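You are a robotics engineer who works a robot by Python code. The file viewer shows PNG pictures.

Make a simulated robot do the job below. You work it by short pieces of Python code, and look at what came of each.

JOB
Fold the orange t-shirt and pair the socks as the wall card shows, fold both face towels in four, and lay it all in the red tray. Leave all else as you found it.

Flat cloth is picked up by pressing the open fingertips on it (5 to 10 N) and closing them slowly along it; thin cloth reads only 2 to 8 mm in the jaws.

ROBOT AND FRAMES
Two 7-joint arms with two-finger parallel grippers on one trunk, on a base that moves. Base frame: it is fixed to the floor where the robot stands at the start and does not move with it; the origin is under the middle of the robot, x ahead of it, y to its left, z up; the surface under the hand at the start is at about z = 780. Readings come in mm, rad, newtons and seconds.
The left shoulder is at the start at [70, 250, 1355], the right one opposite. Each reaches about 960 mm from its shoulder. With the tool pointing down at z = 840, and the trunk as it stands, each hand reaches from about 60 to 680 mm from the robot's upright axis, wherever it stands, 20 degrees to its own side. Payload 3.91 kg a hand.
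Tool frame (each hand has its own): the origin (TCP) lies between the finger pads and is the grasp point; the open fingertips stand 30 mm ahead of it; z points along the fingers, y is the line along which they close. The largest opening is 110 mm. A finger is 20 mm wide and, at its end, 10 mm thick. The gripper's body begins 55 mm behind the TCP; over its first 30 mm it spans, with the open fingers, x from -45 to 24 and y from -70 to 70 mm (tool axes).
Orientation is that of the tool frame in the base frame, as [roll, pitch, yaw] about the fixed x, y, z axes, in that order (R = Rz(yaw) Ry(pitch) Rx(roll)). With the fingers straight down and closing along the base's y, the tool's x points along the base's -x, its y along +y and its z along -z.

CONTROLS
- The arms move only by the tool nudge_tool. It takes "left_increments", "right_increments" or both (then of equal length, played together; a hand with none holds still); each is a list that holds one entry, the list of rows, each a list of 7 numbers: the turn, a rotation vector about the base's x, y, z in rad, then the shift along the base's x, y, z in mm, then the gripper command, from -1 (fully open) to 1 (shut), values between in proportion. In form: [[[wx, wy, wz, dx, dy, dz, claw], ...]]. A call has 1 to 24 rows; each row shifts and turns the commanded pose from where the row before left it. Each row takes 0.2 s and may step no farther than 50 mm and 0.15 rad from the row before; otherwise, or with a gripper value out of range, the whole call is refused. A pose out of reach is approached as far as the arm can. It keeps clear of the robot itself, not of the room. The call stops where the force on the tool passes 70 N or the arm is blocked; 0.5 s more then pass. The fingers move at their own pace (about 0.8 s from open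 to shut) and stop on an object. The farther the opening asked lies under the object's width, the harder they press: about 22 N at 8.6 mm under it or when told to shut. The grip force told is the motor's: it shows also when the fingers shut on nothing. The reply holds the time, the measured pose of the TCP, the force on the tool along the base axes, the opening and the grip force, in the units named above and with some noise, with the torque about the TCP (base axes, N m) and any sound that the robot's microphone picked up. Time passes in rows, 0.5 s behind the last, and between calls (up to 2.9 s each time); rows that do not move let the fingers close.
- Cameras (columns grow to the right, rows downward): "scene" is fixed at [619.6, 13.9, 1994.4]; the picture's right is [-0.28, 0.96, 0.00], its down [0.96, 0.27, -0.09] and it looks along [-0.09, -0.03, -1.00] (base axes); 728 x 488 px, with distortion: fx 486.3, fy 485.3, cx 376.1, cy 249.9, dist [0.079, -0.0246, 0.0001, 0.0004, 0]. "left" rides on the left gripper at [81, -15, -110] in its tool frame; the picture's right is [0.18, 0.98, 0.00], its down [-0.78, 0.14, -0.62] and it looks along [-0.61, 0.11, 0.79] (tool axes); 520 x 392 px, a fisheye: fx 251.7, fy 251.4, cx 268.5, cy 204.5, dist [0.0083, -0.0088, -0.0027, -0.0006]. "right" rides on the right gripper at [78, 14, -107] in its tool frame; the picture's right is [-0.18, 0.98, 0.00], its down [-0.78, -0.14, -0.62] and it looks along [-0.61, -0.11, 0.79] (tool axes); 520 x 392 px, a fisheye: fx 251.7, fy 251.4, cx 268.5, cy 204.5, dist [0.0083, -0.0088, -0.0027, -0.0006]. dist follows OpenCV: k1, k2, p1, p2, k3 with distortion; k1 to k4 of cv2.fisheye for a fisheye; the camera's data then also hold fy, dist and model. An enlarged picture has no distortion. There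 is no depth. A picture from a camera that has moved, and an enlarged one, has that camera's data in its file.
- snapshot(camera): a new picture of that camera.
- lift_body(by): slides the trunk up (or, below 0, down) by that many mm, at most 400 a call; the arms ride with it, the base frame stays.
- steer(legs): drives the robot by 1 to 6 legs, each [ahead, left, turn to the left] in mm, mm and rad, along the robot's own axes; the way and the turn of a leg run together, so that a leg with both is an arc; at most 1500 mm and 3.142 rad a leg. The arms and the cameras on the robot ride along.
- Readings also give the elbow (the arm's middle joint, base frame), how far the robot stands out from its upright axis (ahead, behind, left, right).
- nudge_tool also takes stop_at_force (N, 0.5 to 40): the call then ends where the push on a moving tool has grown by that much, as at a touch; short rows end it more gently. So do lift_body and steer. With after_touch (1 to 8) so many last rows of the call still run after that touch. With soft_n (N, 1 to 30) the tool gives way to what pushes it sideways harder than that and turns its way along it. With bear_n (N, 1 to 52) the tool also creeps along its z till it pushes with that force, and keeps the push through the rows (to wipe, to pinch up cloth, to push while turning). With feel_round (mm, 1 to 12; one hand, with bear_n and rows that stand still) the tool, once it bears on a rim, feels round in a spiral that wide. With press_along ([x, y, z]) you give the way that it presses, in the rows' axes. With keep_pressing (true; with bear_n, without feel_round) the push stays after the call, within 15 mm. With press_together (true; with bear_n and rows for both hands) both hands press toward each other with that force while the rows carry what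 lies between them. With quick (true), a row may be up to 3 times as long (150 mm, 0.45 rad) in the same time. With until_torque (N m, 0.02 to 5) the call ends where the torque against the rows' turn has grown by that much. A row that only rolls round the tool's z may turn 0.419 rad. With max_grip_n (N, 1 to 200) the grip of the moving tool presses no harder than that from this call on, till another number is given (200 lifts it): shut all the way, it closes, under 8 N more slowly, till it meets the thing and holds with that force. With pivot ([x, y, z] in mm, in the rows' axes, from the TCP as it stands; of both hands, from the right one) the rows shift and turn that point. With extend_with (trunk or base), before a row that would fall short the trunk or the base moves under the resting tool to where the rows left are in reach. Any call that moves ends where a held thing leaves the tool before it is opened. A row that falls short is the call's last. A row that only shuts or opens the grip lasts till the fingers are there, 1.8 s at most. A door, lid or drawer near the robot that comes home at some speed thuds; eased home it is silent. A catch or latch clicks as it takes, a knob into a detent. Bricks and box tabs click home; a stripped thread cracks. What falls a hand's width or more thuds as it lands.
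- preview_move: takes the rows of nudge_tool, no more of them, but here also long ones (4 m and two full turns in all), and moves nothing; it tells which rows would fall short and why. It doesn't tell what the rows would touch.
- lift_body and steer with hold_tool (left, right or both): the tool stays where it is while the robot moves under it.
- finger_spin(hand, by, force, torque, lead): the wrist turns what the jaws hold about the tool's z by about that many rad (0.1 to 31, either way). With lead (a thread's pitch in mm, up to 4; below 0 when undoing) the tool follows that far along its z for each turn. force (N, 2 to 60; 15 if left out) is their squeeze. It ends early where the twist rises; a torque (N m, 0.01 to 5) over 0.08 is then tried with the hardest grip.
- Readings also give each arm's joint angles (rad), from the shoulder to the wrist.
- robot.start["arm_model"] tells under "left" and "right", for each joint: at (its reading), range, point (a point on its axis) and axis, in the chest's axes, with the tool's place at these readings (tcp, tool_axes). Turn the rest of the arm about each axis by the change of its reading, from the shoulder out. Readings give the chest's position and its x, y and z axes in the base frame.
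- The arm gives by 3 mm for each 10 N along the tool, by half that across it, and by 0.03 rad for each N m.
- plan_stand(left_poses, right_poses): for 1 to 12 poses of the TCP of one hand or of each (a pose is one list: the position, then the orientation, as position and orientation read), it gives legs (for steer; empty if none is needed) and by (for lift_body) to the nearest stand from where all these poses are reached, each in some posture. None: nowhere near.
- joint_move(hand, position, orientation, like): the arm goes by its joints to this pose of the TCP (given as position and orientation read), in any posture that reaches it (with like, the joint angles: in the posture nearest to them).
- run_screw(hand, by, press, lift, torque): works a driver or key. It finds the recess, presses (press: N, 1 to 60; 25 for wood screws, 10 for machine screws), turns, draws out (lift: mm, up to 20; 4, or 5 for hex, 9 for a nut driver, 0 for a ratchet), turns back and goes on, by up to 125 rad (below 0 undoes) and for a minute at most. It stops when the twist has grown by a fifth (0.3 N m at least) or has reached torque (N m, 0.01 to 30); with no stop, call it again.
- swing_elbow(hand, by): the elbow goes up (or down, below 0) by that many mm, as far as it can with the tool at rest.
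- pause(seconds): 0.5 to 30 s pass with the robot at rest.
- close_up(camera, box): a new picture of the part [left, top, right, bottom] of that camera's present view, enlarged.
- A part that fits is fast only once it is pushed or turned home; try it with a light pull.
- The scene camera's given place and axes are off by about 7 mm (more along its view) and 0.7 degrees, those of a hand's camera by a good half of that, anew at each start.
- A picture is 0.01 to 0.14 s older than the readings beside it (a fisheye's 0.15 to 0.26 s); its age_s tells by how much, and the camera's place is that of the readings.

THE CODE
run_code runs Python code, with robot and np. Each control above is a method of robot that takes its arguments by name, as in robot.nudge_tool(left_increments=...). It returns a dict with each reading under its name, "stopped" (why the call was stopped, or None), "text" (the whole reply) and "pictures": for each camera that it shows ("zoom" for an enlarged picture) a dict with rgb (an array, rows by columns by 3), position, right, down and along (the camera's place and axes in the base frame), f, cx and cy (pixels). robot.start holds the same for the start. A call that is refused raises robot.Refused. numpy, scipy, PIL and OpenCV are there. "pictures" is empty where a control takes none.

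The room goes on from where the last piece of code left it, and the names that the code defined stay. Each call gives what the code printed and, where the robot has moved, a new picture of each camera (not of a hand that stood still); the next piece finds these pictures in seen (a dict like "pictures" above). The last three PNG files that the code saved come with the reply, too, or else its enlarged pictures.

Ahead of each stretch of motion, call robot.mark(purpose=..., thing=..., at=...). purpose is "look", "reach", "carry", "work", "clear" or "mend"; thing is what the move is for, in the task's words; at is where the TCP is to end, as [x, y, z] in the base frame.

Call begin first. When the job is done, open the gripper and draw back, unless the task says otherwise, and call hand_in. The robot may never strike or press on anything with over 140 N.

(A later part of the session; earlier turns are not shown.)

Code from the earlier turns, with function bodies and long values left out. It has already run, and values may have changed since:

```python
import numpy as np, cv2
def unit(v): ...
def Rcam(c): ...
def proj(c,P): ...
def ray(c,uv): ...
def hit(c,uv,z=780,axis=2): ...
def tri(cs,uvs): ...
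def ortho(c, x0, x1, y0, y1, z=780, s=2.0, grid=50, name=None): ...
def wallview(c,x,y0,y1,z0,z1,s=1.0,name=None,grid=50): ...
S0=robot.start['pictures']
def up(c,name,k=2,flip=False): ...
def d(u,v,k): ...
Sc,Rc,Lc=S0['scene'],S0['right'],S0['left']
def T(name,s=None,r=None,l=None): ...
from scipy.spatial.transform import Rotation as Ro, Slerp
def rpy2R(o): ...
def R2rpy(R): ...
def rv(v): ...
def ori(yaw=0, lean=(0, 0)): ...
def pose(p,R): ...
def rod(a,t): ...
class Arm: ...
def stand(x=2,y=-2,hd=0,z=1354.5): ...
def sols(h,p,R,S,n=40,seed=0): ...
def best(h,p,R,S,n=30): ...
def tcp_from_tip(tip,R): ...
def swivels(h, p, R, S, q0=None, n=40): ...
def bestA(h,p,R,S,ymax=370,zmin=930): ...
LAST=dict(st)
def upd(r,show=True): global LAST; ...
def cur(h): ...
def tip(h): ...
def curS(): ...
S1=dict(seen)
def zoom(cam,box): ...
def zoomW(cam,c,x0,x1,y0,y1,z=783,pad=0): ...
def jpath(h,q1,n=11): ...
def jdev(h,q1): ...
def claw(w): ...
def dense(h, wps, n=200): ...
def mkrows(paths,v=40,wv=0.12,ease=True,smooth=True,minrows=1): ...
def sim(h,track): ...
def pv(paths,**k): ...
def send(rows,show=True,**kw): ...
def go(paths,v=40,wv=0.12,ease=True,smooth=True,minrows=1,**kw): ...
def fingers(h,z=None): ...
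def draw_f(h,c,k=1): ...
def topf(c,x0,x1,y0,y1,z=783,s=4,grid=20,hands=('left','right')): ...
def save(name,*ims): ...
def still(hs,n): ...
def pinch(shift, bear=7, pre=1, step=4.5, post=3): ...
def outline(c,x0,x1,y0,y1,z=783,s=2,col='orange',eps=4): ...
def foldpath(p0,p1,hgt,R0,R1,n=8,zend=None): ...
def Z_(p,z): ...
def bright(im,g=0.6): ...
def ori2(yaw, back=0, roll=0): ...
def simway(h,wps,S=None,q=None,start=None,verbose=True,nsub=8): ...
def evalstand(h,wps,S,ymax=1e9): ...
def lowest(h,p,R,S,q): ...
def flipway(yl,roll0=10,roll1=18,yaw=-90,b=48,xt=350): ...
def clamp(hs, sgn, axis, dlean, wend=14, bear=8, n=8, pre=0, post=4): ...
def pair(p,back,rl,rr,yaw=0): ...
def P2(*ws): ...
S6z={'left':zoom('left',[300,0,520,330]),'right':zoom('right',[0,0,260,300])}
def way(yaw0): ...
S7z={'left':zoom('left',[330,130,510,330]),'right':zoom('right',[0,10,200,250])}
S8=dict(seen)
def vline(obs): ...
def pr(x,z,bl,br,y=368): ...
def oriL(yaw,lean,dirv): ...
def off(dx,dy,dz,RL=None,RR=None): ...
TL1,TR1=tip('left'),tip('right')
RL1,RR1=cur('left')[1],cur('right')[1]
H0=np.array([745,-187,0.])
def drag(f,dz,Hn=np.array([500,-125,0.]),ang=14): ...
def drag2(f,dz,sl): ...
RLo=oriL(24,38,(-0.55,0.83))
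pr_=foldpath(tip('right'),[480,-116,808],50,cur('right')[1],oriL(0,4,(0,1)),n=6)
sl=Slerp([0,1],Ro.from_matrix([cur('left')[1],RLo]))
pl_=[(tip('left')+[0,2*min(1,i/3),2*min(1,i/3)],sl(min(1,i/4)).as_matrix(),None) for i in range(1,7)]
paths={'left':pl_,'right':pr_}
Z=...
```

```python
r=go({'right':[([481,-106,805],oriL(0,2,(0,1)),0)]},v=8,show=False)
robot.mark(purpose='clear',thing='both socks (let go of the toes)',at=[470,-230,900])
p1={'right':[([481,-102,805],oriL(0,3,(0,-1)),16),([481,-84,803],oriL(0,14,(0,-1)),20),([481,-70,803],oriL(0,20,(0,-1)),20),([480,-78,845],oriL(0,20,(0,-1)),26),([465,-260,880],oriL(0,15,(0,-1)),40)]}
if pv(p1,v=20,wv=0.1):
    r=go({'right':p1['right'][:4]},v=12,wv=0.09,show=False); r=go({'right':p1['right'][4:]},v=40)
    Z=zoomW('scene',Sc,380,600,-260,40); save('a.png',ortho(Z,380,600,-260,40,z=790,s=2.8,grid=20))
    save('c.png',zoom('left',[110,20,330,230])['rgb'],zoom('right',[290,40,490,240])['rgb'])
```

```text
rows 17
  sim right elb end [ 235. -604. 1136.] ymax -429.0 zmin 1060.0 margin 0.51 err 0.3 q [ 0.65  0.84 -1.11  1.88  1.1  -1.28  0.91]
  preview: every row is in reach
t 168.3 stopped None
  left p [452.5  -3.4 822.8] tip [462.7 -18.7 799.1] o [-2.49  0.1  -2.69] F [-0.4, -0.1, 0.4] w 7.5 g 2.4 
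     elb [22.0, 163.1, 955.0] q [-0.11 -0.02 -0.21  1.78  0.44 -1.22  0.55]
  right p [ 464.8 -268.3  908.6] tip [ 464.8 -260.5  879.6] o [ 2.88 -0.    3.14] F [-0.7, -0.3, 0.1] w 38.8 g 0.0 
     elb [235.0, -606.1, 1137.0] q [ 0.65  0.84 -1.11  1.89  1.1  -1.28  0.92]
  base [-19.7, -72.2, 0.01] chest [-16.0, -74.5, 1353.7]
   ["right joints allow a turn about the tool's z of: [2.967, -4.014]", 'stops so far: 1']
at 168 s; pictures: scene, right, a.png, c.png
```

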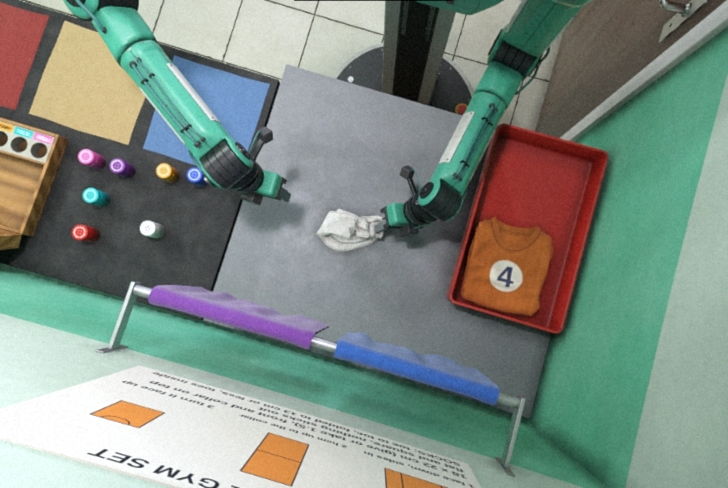

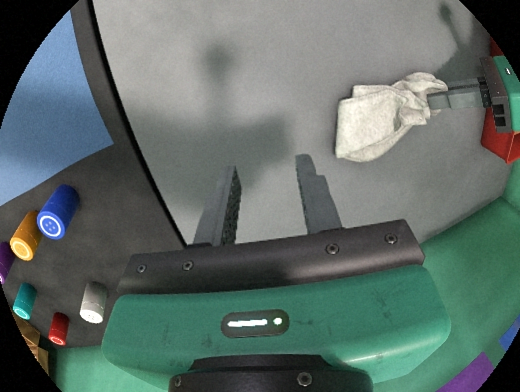

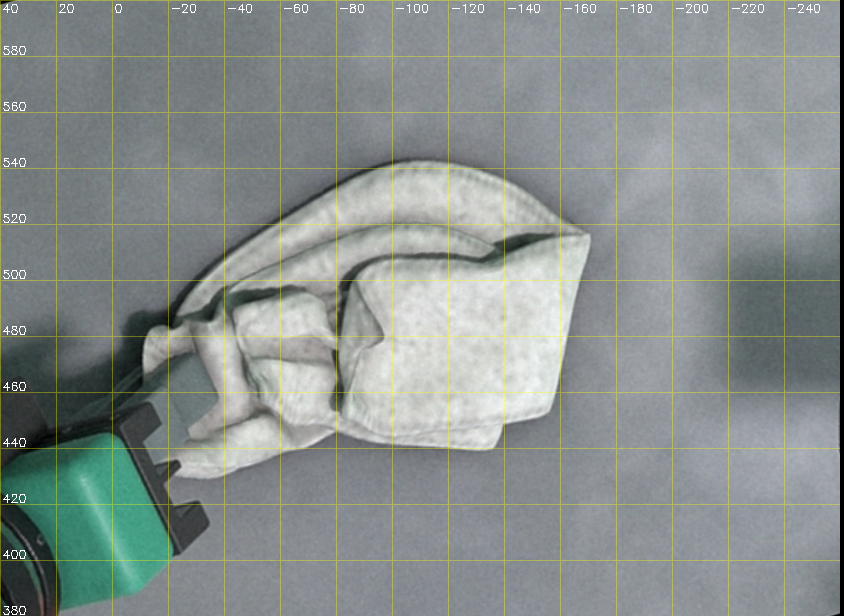

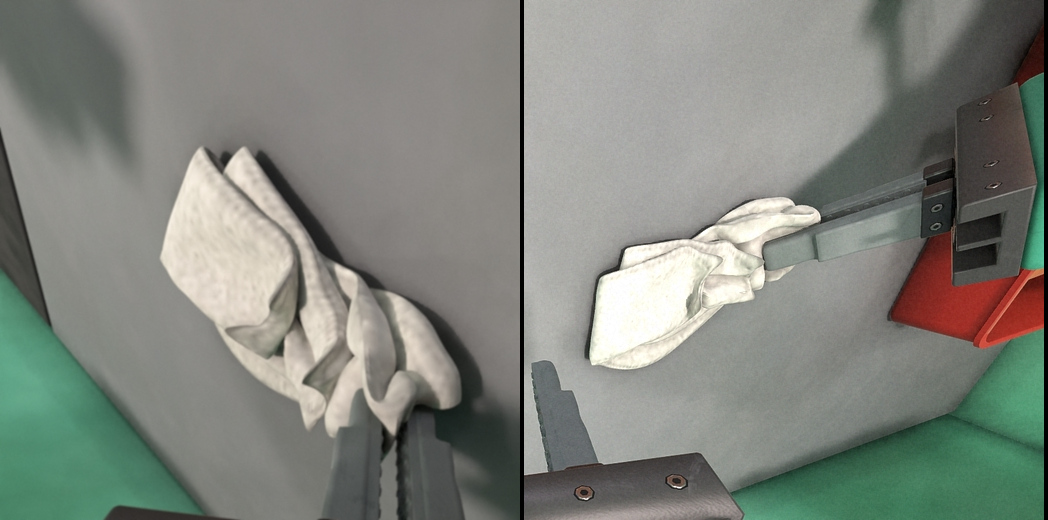

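```python
sl=Slerp([0,1],Ro.from_matrix([cur('left')[1],oriL(4,28,(0,-1))]))
pts=[[464,-14,815],[468,-28,835],[474,-52,843],[479,-76,834],[481,-90,820]]
fr=[0.12,0.33,0.58,0.82,1]
tr_=tip('right')
paths={'left':[(p,sl(f).as_matrix(),None) for p,f in zip(pts,fr)],'right':[(tr_+np.array([-10,-110,60])*f,None,None) for f in [0.3,0.6,0.85,1,1]]}
robot.mark(purpose='work',thing='both socks (fold the cuffs over the toes)',at=[481,-104,846])
if pv(paths,v=25,wv=0.09):
    r=go(paths,v=25,wv=0.09)
    Z=zoomW('scene',Sc,380,600,-260,40); save('a.png',ortho(Z,380,600,-260,40,z=795,s=2.8,grid=20))
    save('c.png',zoom('left',[160,70,360,270])['rgb'],zoom('right',[330,40,480,190])['rgb'])
```

```text
rows 15
  sim left elb end [ 212.   62. 1008.] ymax 163.0 zmin 954.0 margin 0.04 err 0.0 q [ 0.4  -0.26 -0.74  1.17 -0.29 -1.97  0.75]
  sim right elb end [ 183. -672. 1208.] ymax -605.0 zmin 1136.0 margin 0.55 err 0.3 q [ 0.66  1.11 -1.02  1.96  1.32 -1.26  0.74]
  preview: every row is in reach
t 171.8 stopped None
  left p [ 481.2 -103.6  846.2] tip [481.2 -89.6 819.7] o [ 2.66  0.04 -3.08] F [0.0, -0.2, 0.0] w 7.1 g 2.0 
     elb [242.1, 95.1, 1014.1] q [ 0.48 -0.18 -0.91  1.19 -0.05 -2.    0.89]
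  right p [ 455.2 -377.4  968.7] tip [ 455.2 -369.6  939.7] o [ 2.88 -0.    3.14] F [-0.8, -0.4, 0.1] w 38.8 g 0.0 
     elb [182.1, -672.9, 1207.9] q [ 0.65  1.12 -1.    1.98  1.31 -1.26  0.75]
  base [-19.7, -72.2, 0.01] chest [-15.2, -75.8, 1354.0]
   ["left joints allow a turn about the tool's z of: [4.363, 0.0]", "right joints allow a turn about the tool's z of: [2.269, -3.665]", 'stops so far: 1']
at 172 s; pictures: scene, right, left, a.png, c.png
```

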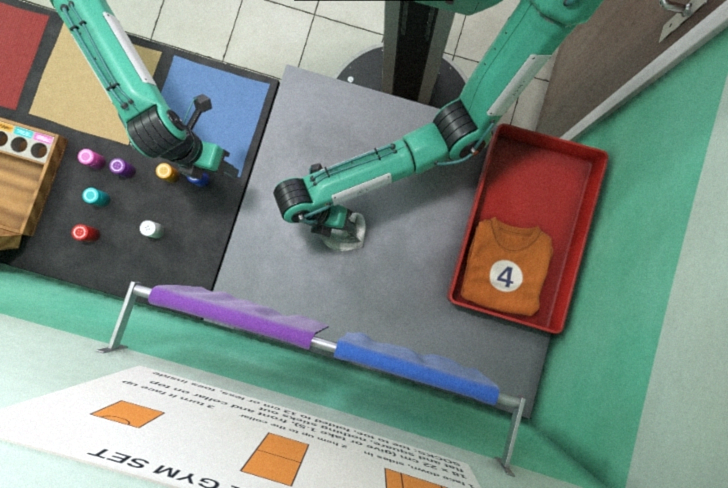

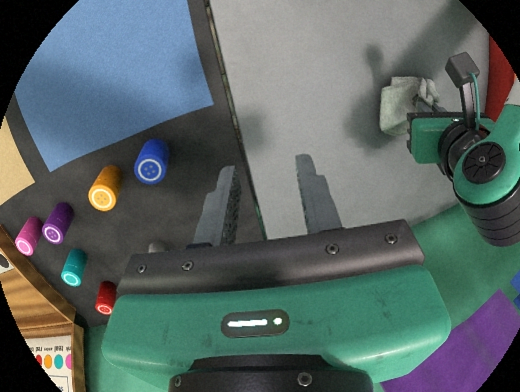

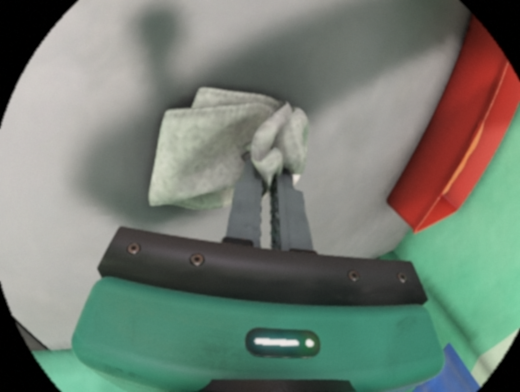

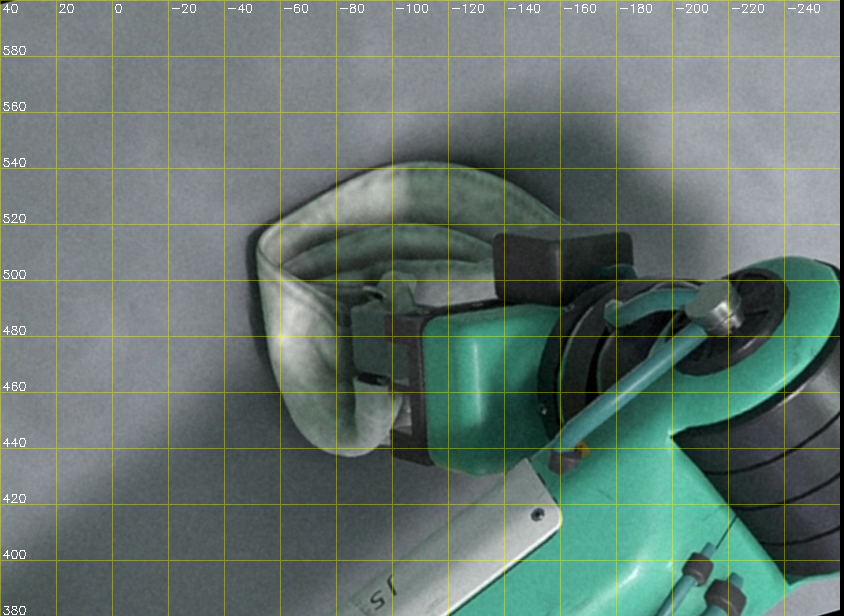

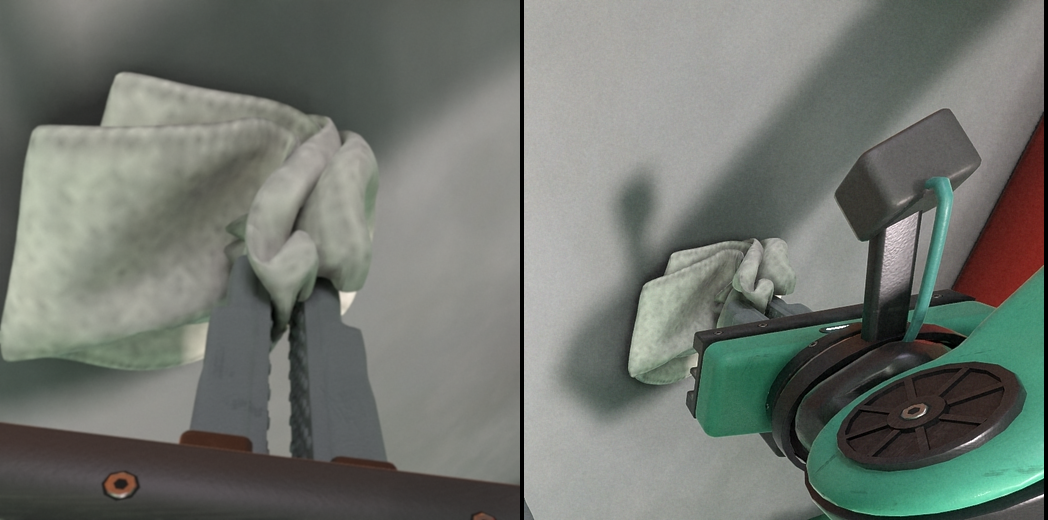

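```python
r=go({'left':[([483,-108,816],oriL(3,23,(0,-1)),0)]},v=8,show=False)
Z=zoomW('scene',Sc,380,600,-260,40); A=ortho(Z,400,580,-220,0,z=795,s=2.6,grid=20)
robot.mark(purpose='clear',thing='both socks (let go of the cuffs)',at=[480,-150,900])
p1={'left':[([483,-112,817],oriL(2,18,(0,-1)),18),([483,-130,814],oriL(0,6,(0,-1)),24),([483,-152,812],oriL(0,2,(0,1)),26),([478,-156,865],oriL(-8,4,(0,1)),50)]}
if pv(p1,v=12,wv=0.09):
    r=go(p1,v=12,wv=0.09)
    Z=zoomW('scene',Sc,380,600,-260,40); save('a.png',A,ortho(Z,400,580,-220,0,z=795,s=2.6,grid=20))
    save('c.png',zoom('left',[210,30,410,230])['rgb'],zoom('right',[350,50,470,170])['rgb'])
```

```text
rows 11
  sim left elb end [ 231.  124. 1003.] ymax 124.0 zmin 1000.0 margin 0.08 err 0.2 q [ 0.45 -0.1  -0.8   1.47  0.31 -1.79  0.71]
  preview: every row is in reach
t 175.9 stopped None
  left p [ 478.  -154.3  895.2] tip [ 478.1 -156.4  865.3] o [-3.07  0.01  3.  ] F [-0.4, -0.5, 0.0] w 51.2 g 0.1 
     elb [227.1, 124.1, 1000.9] q [ 0.44 -0.1  -0.8   1.48  0.29 -1.8   0.7 ]
  right p [ 455.3 -377.5  968.7] tip [ 455.3 -369.7  939.7] o [ 2.88 -0.    3.14] F [-0.6, -0.4, -0.1] w 38.8 g 0.0 
     elb [182.1, -672.9, 1207.9] q [ 0.64  1.12 -1.    1.98  1.31 -1.26  0.75]
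  base [-19.7, -72.2, 0.01] chest [-15.2, -75.7, 1354.3]
   ["left joints allow a turn about the tool's z of: [4.363, -0.349]", 'stops so far: 1']
at 176 s; pictures: scene, left, a.png, c.png
```

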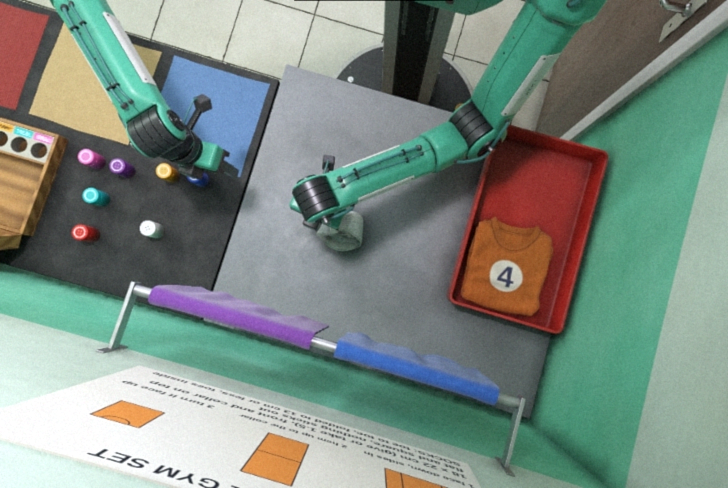

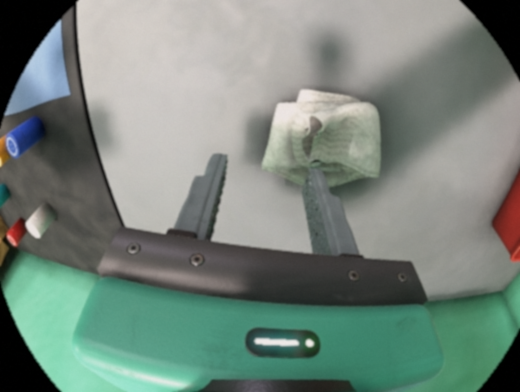

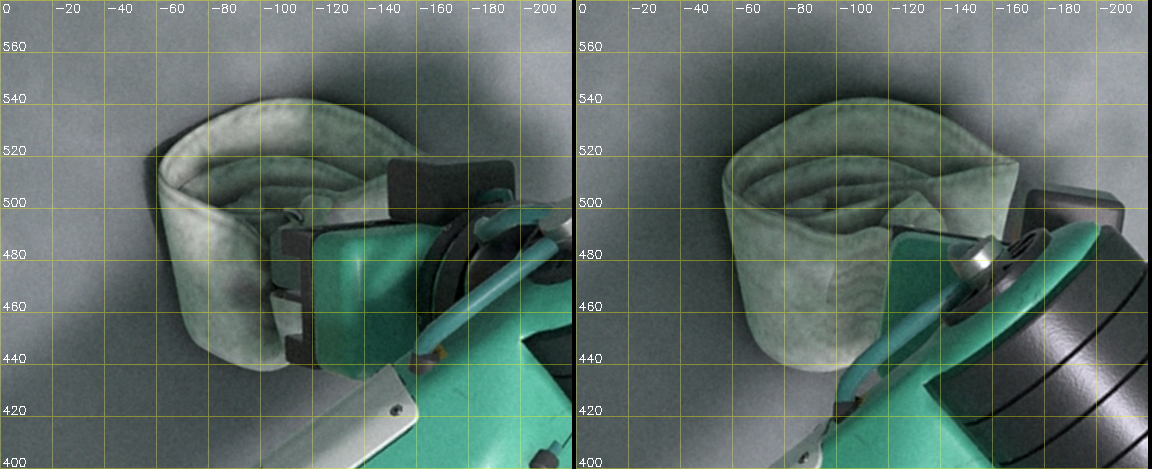

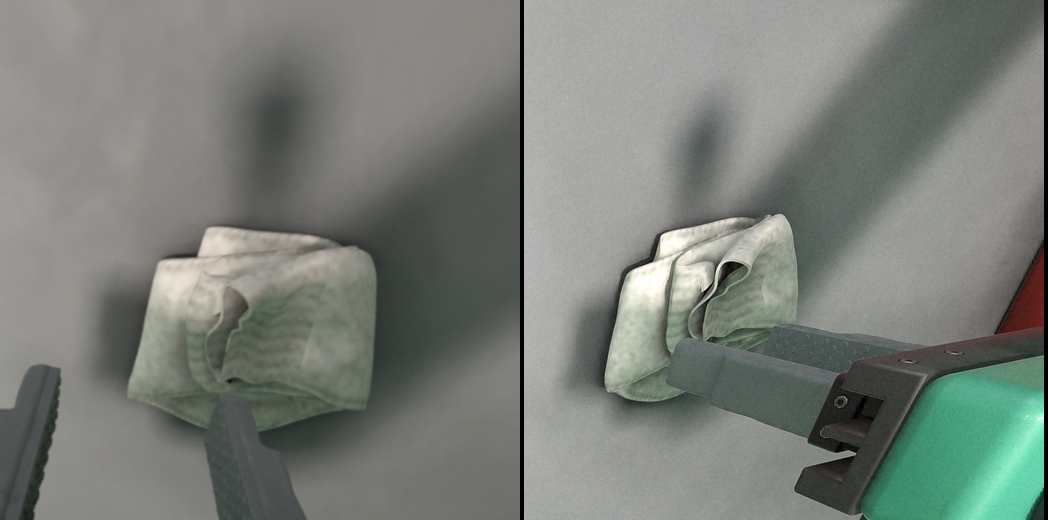

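```python
def TT(name,*obs):
    p,e=tri([o[0] for o in obs],[np.array(o[1],float) for o in obs]); print(name,p.round(1),[x.tolist() for x in e]); return p
R1=S1['right']; R0=S0['right']
bBL=TT('blue front low left',(S6z['left'],(355,95)),(S7z['left'],(73,113)),(S7z['right'],(367,409)),(S8['right'],(178,137)),(S8['left'],(352,172)))
bBR=TT('blue front low right',(S6z['left'],(312,237)),(S7z['right'],(258,237)),(R1,d(1076,414,2.5)),(R0,d(1015,408,2.5)),(Sc,d(695,666,2)))
bKR=TT('blue back low right',(S7z['right'],(198,233)),(R1,d(1084,453,2.5)),(R0,d(1023,446,2.5)))
bTL=TT('blue top left',(S7z['left'],(349,196)),(S8['left'],(473,220)),(S7z['right'],(272,483)),(Sc,d(997,790,2)))
pBL=TT('purple front low left',(S6z['left'],(303,252)),(S6z['right'],(214,235)),(S7z['right'],(220,154)),(R1,d(1040,418,2.5)),(Sc,d(655,655,2)))
pBR=TT('purple front low right',(S6z['right'],(99,64)),(R1,d(785,453,2.5)),(R0,d(698,446,2.5)))
pTL=TT('rail at purple left',(S6z['left'],(403,284)),(R1,d(1143,556,2.5)),(Sc,d(625,682,2)))
print(hit(R1,d(789,501,2.5),-320,1))
print(hit(Sc,[d(298,592,2),d(625,682,2),d(672,698,2),d(997,792,2)],1222))
```

```text
blue front low left [ 696.9  233.4 1044.5] [[2.3, -2.1], [2.6, 0.1], [1.6, -1.5], [3.8, -1.7], [2.8, 2.4]]
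blue front low right [ 704.   -15.7 1051.5] [[-0.2, -0.0], [-10.7, -23.0], [2.0, 0.8], [1.3, -1.1], [1.8, -0.3]]
blue back low right [ 728.3  -16.1 1078.6] [[-10.1, -22.0], [2.4, 0.1], [1.9, -0.7]]
blue top left [ 707.9  233.6 1234.4] [[-2.4, -4.0], [1.9, -0.2], [-4.5, -3.4], [1.4, -3.8]]
purple front low left [ 702.2  -54.3 1048. ] [[2.3, -1.2], [0.9, -1.6], [-25.4, -43.1], [2.6, -0.6], [2.9, -1.4]]
purple front low right [ 704.5 -302.3 1048.3] [[-8.2, -14.1], [1.8, 0.0], [1.6, 0.1]]
rail at purple left [ 714.1  -57.  1232.3] [[-3.5, 1.6], [0.9, 1.7], [2.7, -0.1]]
[[ 648.44229602 -320.         1185.54522462]]
[[ 718.5170782  -326.0002301  1222.        ]
 [ 716.70777931  -62.03754049 1222.        ]
 [ 718.4780186   -23.26282168 1222.        ]
 [ 716.87062605  236.7969291  1222.        ]]
at 176 s; pictures: none, as the robot has not moved
```

```python
save('a.png',ortho(zoom('left',[210,30,410,230]),400,580,-200,-20,z=795,s=3.5,grid=20))
def oriC(yaw,lean):  # lean toward the tool's +y side (horizontal), for yaw about z
    dv=rv([0,0,np.radians(yaw)])@[0,1,0]; return oriL(yaw,lean,dv)
w=[([473,-72,850],oriC(10,15)),([473,-72,792],oriC(10,15)),([475,-85,795],oriC(10,38)),([470,-70,880],oriC(15,40)),([380,130,910],oriC(60,35)),([290,235,900],oriC(100,32)),([258,238,805],oriC(100,28))]
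_=simway('left',w)
```

```text
left tip [473. -72. 850.] elb [164. 183. 972.] ymax 183 wr [ 463.  -16. 1062.] m 0.23(j6) err 0 q [ 0.25  0.04 -0.58  1.68  0.37 -1.68  0.81]
  left tip [473. -72. 792.] elb [153. 184. 969.] ymax 184 wr [ 463.  -16. 1004.] m 0.34(j6) err 0 q [ 0.23  0.04 -0.59  1.56  0.35 -1.54  0.77]
  left tip [475. -85. 795.] elb [113. 199. 961.] ymax 199 wr [451.  48. 968.] m 0.45(j2) err 0 q [ 0.12  0.08 -0.44  1.57  0.68 -1.28  0.54]
  left tip [470. -70. 880.] elb [102. 207. 960.] ymax 207 wr [ 433.   67. 1048.] m 0.48(j2) err 0 q [ 0.09  0.09 -0.39  1.82  0.66 -1.41  0.71]
  left tip [380. 130. 910.] elb [-81. 228. 979.] ymax 233 wr [ 271.  193. 1090.] m 0.20(j4) err 0 q [-0.38  0.13 -0.03  2.31  0.36 -1.37  1.17]
  left tip [290. 235. 900.] elb [-179.  124. 1029.] ymax 218 wr [ 175.  215. 1087.] m 0.06(j4) err 0 q [-0.66 -0.13  0.2   2.45  0.06 -1.22  1.49]
  left tip [258. 238. 805.] elb [-199.  125. 1043.] ymax 125 wr [156. 220. 999.] m 0.09(j4) err 0 q [-0.72 -0.13  0.21  2.23  0.09 -1.02  1.47]
at 176 s; pictures: a.png
```

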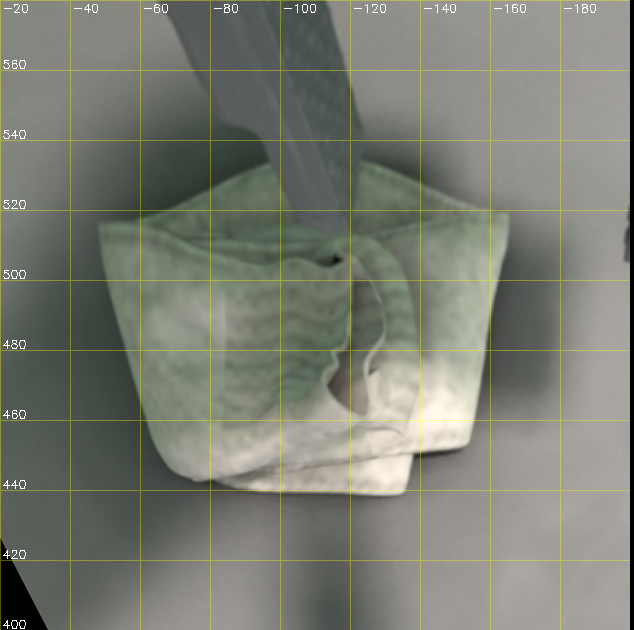

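```python
robot.mark(purpose='reach',thing='pair of socks',at=[478,-63,822])
r=go({'left':[([478,-95,868],oriC(5,11),47),([479,-71,835],oriC(12,15),47),([479,-71,798],oriC(12,15),47)]},v=22,show=False)
r=send(still(['left'],7),bear_n=8)
A=zoom('left',[170,70,370,270])['rgb']
save('c.png',A,zoom('right',[350,50,470,170])['rgb'])
```

```text
t 179.5 stopped None
  left p [478.5 -65.8 817.2] tip [480.  -73.4 788.2] o [-2.88 -0.   -2.94] F [-0.1, 0.7, 7.2] w 47.8 g 0.1 
     elb [155.9, 183.0, 969.0] q [ 0.23  0.04 -0.59  1.54  0.34 -1.53  0.79]
  right p [ 454.9 -377.4  968.8] tip [ 454.9 -369.6  939.8] o [2.88 0.   3.14] F [-0.6, -0.5, 0.1] w 38.8 g 0.0 
     elb [182.1, -672.9, 1207.9] q [ 0.64  1.12 -1.    1.98  1.31 -1.26  0.75]
  base [-19.7, -72.2, 0.01] chest [-16.2, -75.0, 1354.0]
   ['left_mean force: [-0.09, 0.32, 2.94]', 'right_mean force: [-0.56, -0.46, 0.03]', "left joints allow a turn about the tool's z of: [4.887, -0.873]", 'stops so far: 1']
at 180 s; pictures: scene, left, c.png
```

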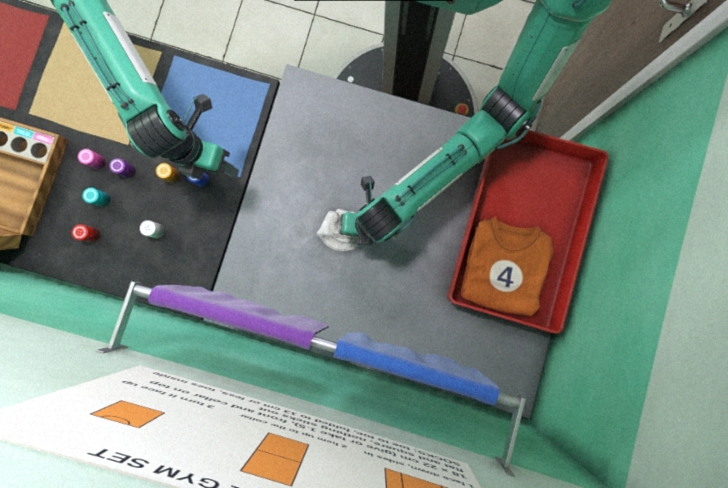

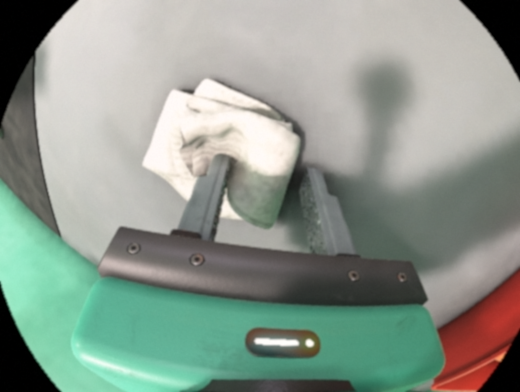

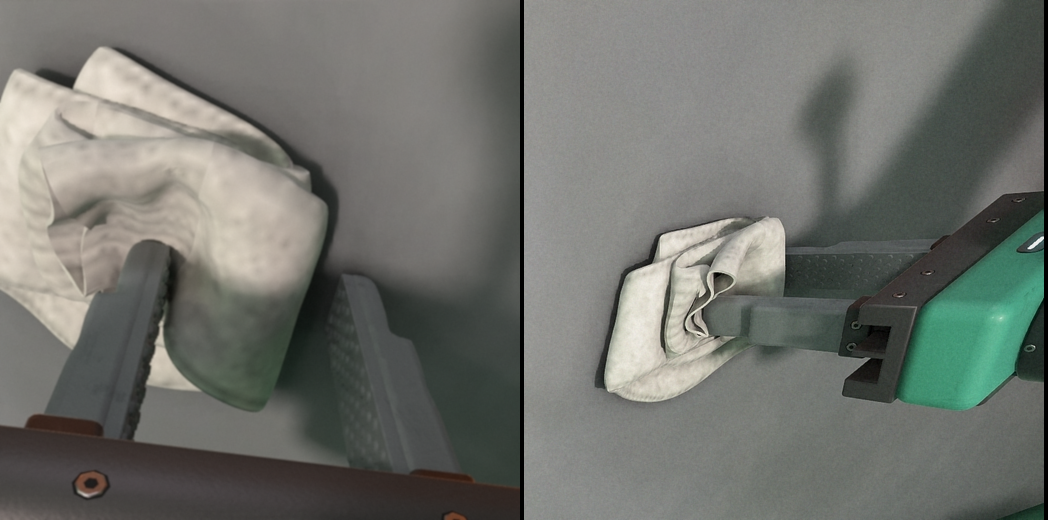

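```python
robot.mark(purpose='work',thing='pair of socks (grip)',at=[479,-70,815])
ax=np.cross([0,0,1],rv([0,0,np.radians(12)])@[0,1,0])
r=clamp(['left'],{'left':-1},ax,19,wend=18,bear=7,n=7,post=5)
robot.mark(purpose='carry',thing='pair of socks (into the red tray)',at=[440,20,935])
paths={'left':[([478,-84,830],oriC(12,40),0),([455,-10,910],oriC(28,42),0)]}
if pv(paths,v=24,wv=0.09):
    r=go(paths,v=24,wv=0.09)
    save('c.png',zoom('left',[150,70,350,270])['rgb'],zoom('right',[370,40,520,190])['rgb'])
```

```text
t 182.2 stopped None
  left p [479.1 -71.8 814.1] tip [482.4 -88.4 789.4] o [-2.54 -0.01 -2.94] F [-2.0, 0.6, 7.2] w 11.7 g 20.9 
     elb [122.0, 193.8, 961.0] q [ 0.14  0.06 -0.47  1.55  0.61 -1.3   0.61]
  right p [ 454.9 -377.4  968.9] tip [ 454.9 -369.6  939.9] o [2.88 0.   3.14] F [-0.6, -0.4, -0.1] w 38.8 g 0.0 
     elb [182.1, -672.9, 1207.9] q [ 0.64  1.12 -1.    1.98  1.31 -1.26  0.75]
  base [-19.7, -72.2, 0.01] chest [-16.5, -74.9, 1354.0]
   ['left_mean force: [-1.44, 0.99, 6.75]', 'right_mean force: [-0.63, -0.46, 0.02]', "left joints allow a turn about the tool's z of: [6.283, -1.047]", 'stops so far: 1']
rows 8
  sim left elb end [ 51. 227. 957.] ymax 227.0 zmin 957.0 margin 0.46 err 0.2 q [-0.04  0.14 -0.27  2.02  0.62 -1.39  0.86]
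  preview: every row is in reach
t 184.3 stopped None
  left p [445.2   7.2 930.7] tip [454.6 -10.3 908.2] o [-2.42  0.   -2.65] F [-0.1, -0.2, -0.5] w 10.9 g 18.9 
     elb [49.0, 229.0, 957.1] q [-0.04  0.14 -0.28  2.03  0.61 -1.39  0.86]
  right p [ 455.1 -377.4  968.8] tip [ 455.1 -369.6  939.8] o [ 2.88 -0.    3.14] F [-0.7, -0.7, 0.2] w 38.8 g 0.0 
     elb [182.1, -672.9, 1207.9] q [ 0.64  1.12 -1.    1.98  1.31 -1.26  0.75]
  base [-19.7, -72.2, 0.01] chest [-16.2, -74.7, 1353.9]
   ["left joints allow a turn about the tool's z of: [6.283, -0.873]", 'stops so far: 1']
at 184 s; pictures: scene, left, c.png
```

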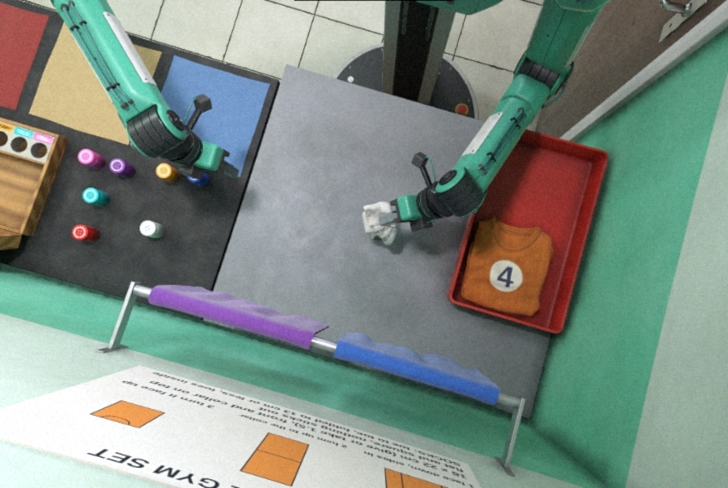

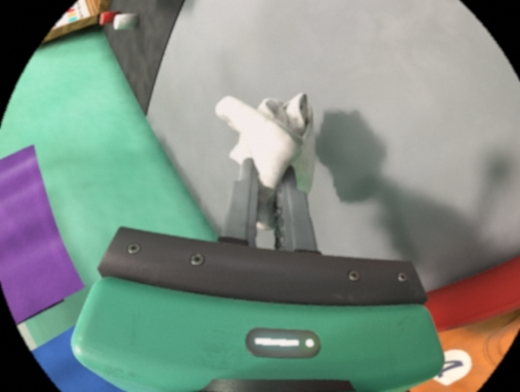

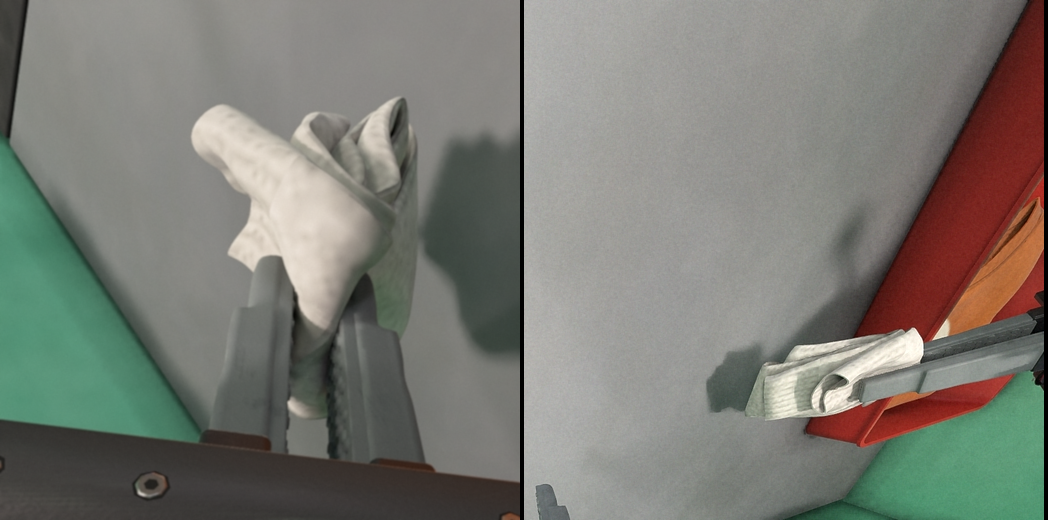

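```python
paths={'left':[([400,140,925],oriC(65,38),0),([335,235,915],oriC(97,30),0),([312,246,862],oriC(102,30),0),([282,246,825],oriC(102,33),0),([256,246,800],oriC(102,36),0)]}
robot.mark(purpose='carry',thing='pair of socks (into the red tray)',at=[239,242,824])
if pv(paths,v=26,wv=0.1):
    r=go({'left':paths['left'][:3]},v=30,wv=0.11,show=False)
    A=zoom('left',[150,70,350,270])['rgb']
    r=go({'left':paths['left'][3:]},v=14)
    save('c.png',A,zoom('left',[150,70,350,270])['rgb'])
    Z=zoomW('scene',Sc,140,400,180,450,z=800); save('a.png',bright(ortho(Z,140,400,180,450,z=795,s=2.6,grid=20),.8))
```

```text
rows 19
  sim left elb end [-219.  124. 1059.] ymax 234.0 zmin 957.0 margin 0.09 err 0.0 q [-0.78 -0.13  0.21  2.19  0.1  -0.78  1.49]
  preview: every row is in reach
t 189.9 stopped None
  left p [239.2 242.4 825.3] tip [256.4 245.9 801. ] o [-2.52 -0.   -1.36] F [1.0, -0.2, 1.2] w 10.5 g 18.7 
     elb [-218.0, 120.1, 1061.0] q [-0.78 -0.15  0.22  2.2   0.12 -0.78  1.46]
  right p [ 455.2 -377.4  968.7] tip [ 455.2 -369.6  939.7] o [ 2.88 -0.    3.14] F [-0.7, -0.4, -0.1] w 38.8 g 0.1 
     elb [182.0, -671.9, 1208.2] q [ 0.65  1.11 -1.    1.97  1.31 -1.26  0.75]
  base [-19.7, -72.2, 0.01] chest [-17.7, -74.7, 1354.4]
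   ["left joints allow a turn about the tool's z of: [6.283, 0.0]", 'stops so far: 1']
at 190 s; pictures: scene, left, c.png, a.png
```

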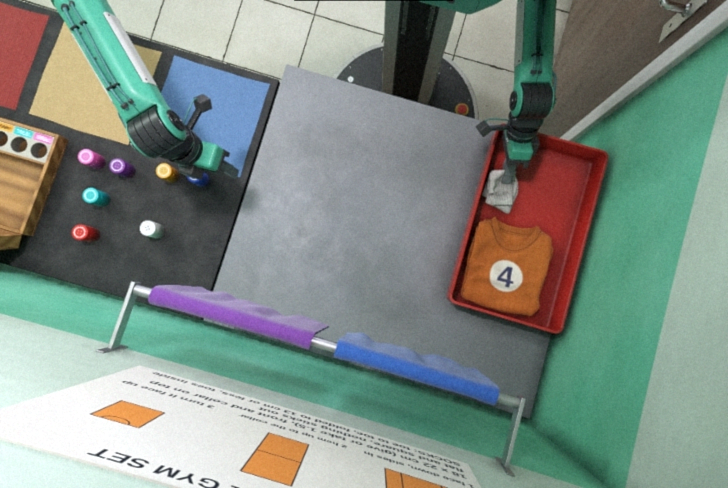

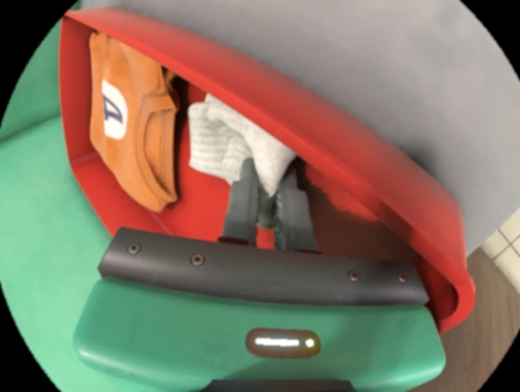

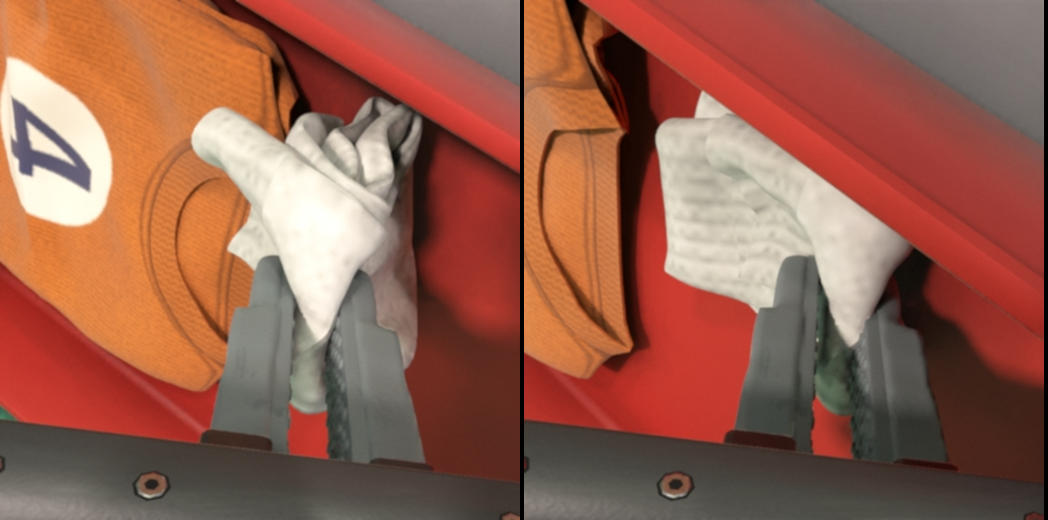

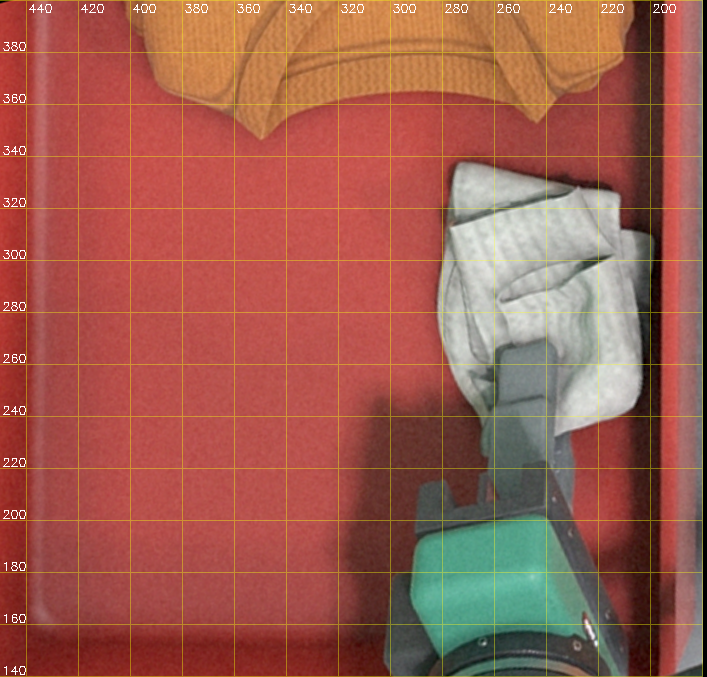

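```python
robot.mark(purpose='clear',thing='pair of socks (let go in the red tray)',at=[245,250,890])
r=go({'left':[([250,246,801],oriC(102,31),22),([241,245,802],oriC(102,24),40),([243,248,835],oriC(100,18),48),([275,275,875],oriC(96,10),70)]},v=10,wv=0.08,show=False)
Z=zoomW('scene',Sc,140,400,180,450,z=800); save('a.png',bright(ortho(Z,140,400,180,450,z=795,s=2.6,grid=20),.8))
RP=oriL(90,10,(0,-1))
paths={'left':[([370,350,885],oriL(92,8,(-0.3,-1)),95),([468,415,862],RP,110)]}
print(LAST['left_elbow']); pv(paths)
```

```text
[-111.9, 193.9, 988.2]
rows 8
  sim left elb end [115. 312. 985.] ymax 312.0 zmin 966.0 margin 0.07 err 0.0 q [ 0.14  0.33  0.19  1.68  0.13 -1.85  1.35]
  preview: every row is in reach
at 193 s; pictures: scene, left, a.png
```

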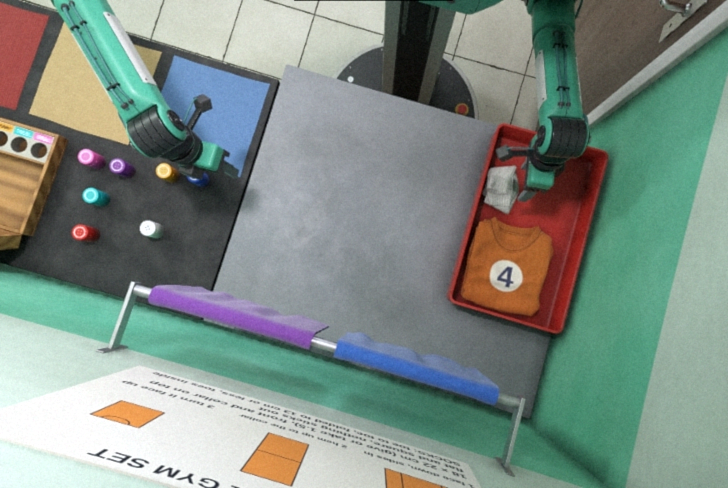

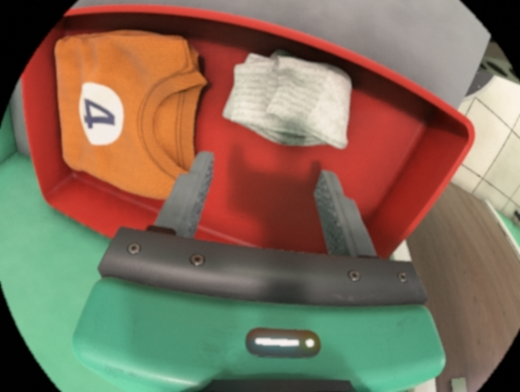

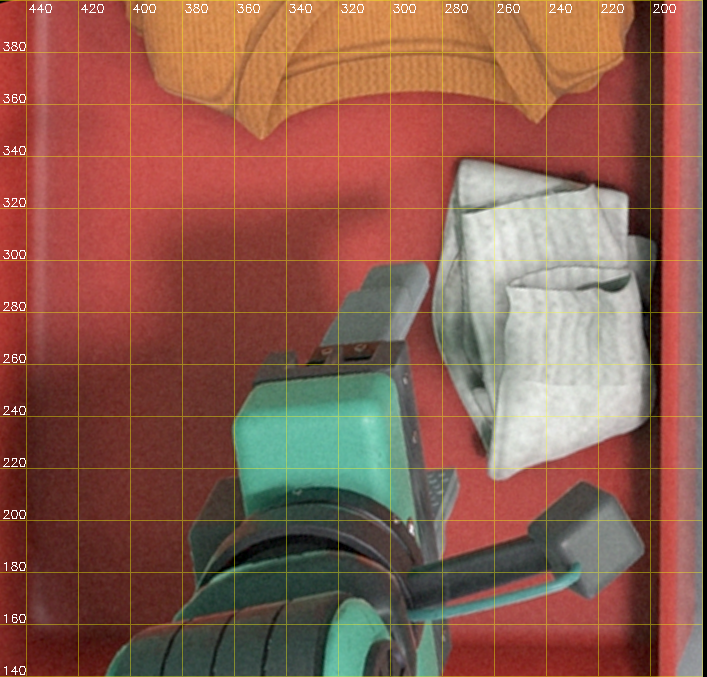

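```python
paths={'left':[([375,345,868],oriL(92,11,(-1,-0.6)),95),([468,412,850],RP,110)]}
robot.mark(purpose='reach',thing='orange t-shirt (square its left edge)',at=[468,407,880])
if pv(paths,v=34):
    r=go(paths,v=34)
    zl=zoom('left',[100,20,440,260]); save('c.png',bright(zl['rgb'],.8))
    save('a.png',bright(topf(robot.snapshot(camera='left')['pictures']['left'],330,600,190,460,792,3,20,['left']),.8))
```

```text
rows 9
  sim left elb end [113. 308. 983.] ymax 308.0 zmin 966.0 margin 0.18 err 0.0 q [ 0.13  0.32  0.19  1.66  0.12 -1.82  1.36]
  preview: every row is in reach
t 195.6 stopped None
  left p [467.8 407.5 880.1] tip [467.8 412.7 850.5] o [ 3.14  0.17 -1.57] F [-0.3, -0.4, 0.0] w 108.6 g 0.1 
     elb [111.0, 311.0, 982.0] q [ 0.12  0.33  0.19  1.69  0.13 -1.83  1.36]
  right p [ 455.  -376.8  969.1] tip [ 455.  -369.   940.1] o [2.88 0.   3.14] F [-0.7, -0.6, 0.1] w 38.8 g 0.0 
     elb [180.9, -673.1, 1207.8] q [ 0.64  1.12 -1.    1.98  1.31 -1.26  0.75]
  base [-19.7, -72.2, 0.01] chest [-15.6, -73.6, 1353.7]
   ["left joints allow a turn about the tool's z of: [5.061, -2.269]", 'stops so far: 1']
at 196 s; pictures: scene, left, c.png, a.png
```

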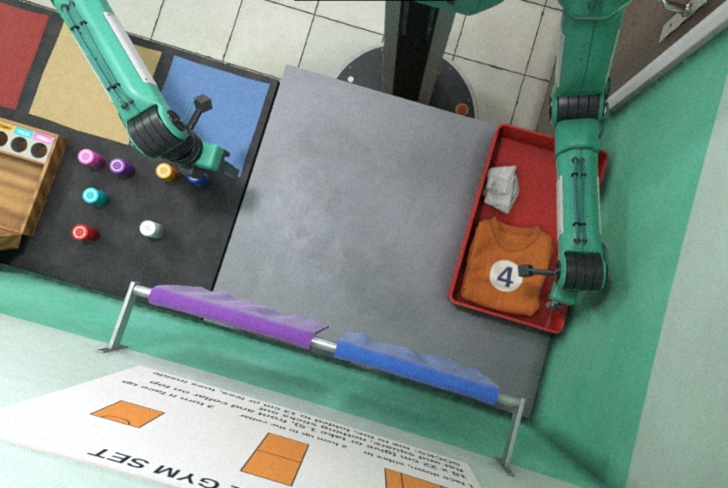

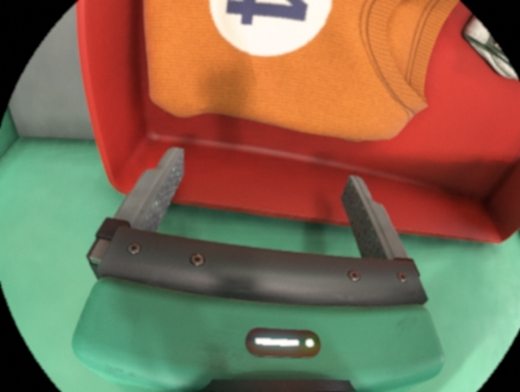

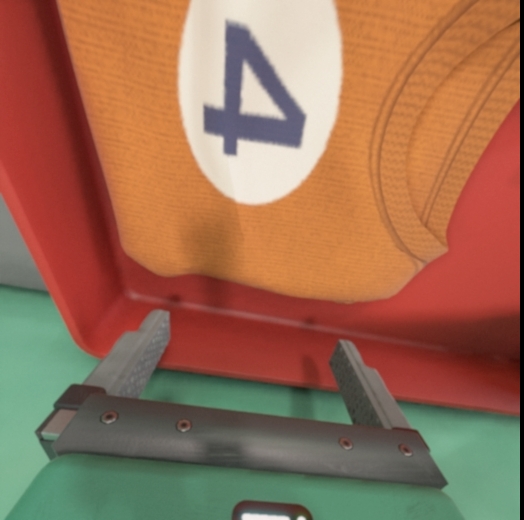

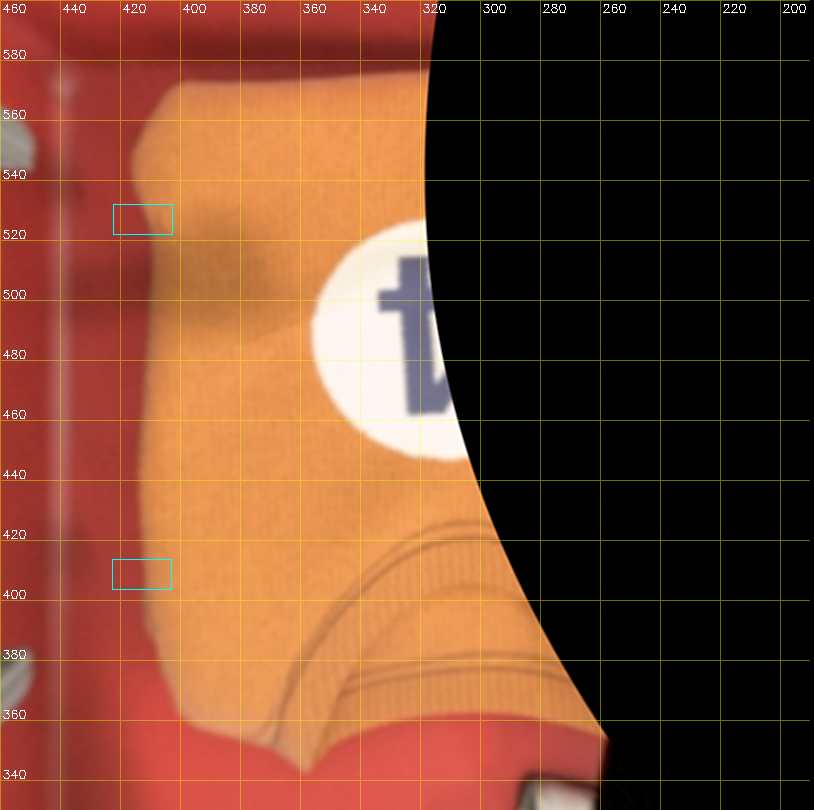

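```python
robot.mark(purpose='work',thing='orange t-shirt (square its left edge)',at=[472,401,819])
r=go({'left':[([472,427,822],RP,110),([472,428,790],RP,110)]},v=14,stop_at_force=6)
if not r['stopped']:
    r=go({'left':[([472,405,789],RP,110)]},v=5,show=True)
    A=bright(zoom('left',[100,40,440,280])['rgb'],.8)
    robot.mark(purpose='clear',thing='orange t-shirt',at=[480,330,930])
    r=go({'left':[([472,416,795],RP,110),([472,416,850],RP,100),([485,330,900],oriL(70,20,(-1,-0.3)),70)]},v=22,wv=0.1)
    save('c.png',A)
    Z=zoomW('scene',Sc,330,600,180,430,z=800); save('a.png',bright(ortho(Z,330,600,180,430,z=797,s=3.4,grid=20),.8))
```

```text
t 198.6 stopped None
  left p [471.5 423.2 819.5] tip [471.5 428.4 789.9] o [ 3.14  0.17 -1.57] F [-0.1, 0.0, 0.6] w 108.6 g 0.1 
     elb [109.2, 307.2, 980.0] q [ 0.12  0.32  0.19  1.52  0.12 -1.66  1.34]
  right p [ 455.  -376.8  969. ] tip [ 455. -369.  940.] o [ 2.88 -0.    3.14] F [-0.9, -0.7, 0.0] w 38.8 g 0.1 
     elb [180.9, -673.1, 1207.8] q [ 0.64  1.12 -1.    1.98  1.31 -1.26  0.75]
  base [-19.7, -72.2, 0.01] chest [-15.7, -73.6, 1353.7]
   ["left joints allow a turn about the tool's z of: [5.061, -2.269]", 'stops so far: 1']
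t 200.1 stopped None
  left p [472.2 399.7 818.5] tip [472.2 404.9 789. ] o [ 3.14  0.17 -1.56] F [0.0, -0.1, 0.0] w 108.6 g 0.1 
     elb [107.9, 294.0, 976.1] q [ 0.11  0.28  0.17  1.55  0.09 -1.67  1.37]
  right p [ 455.  -376.9  969. ] tip [ 455.  -369.1  940. ] o [ 2.88 -0.    3.14] F [-0.7, -0.5, -0.1] w 38.8 g 0.2 
     elb [180.9, -673.1, 1207.8] q [ 0.64  1.12 -1.    1.98  1.31 -1.26  0.75]
  base [-19.7, -72.2, 0.01] chest [-15.7, -73.7, 1353.7]
   ["left joints allow a turn about the tool's z of: [5.061, -2.094]", 'stops so far: 1']
t 202.5 stopped None
  left p [474.9 326.5 928.3] tip [484.8 329.6 900.1] o [-2.86  0.21 -1.89] F [-0.3, 0.2, -0.5] w 69.9 g 0.1 
     elb [64.0, 300.0, 974.0] q [-0.    0.3   0.12  1.98  0.23 -1.65  1.19]
  right p [ 455.1 -377.   969. ] tip [ 455.1 -369.2  940. ] o [ 2.88 -0.    3.14] F [-0.6, -0.5, 0.2] w 38.8 g 0.1 
     elb [182.0, -672.8, 1208.0] q [ 0.64  1.12 -1.    1.98  1.31 -1.26  0.75]
  base [-19.7, -72.2, 0.01] chest [-15.9, -73.8, 1354.1]
   ["left joints allow a turn about the tool's z of: [5.061, -1.571]", 'stops so far: 1']
at 202 s; pictures: scene, left, c.png, a.png
```

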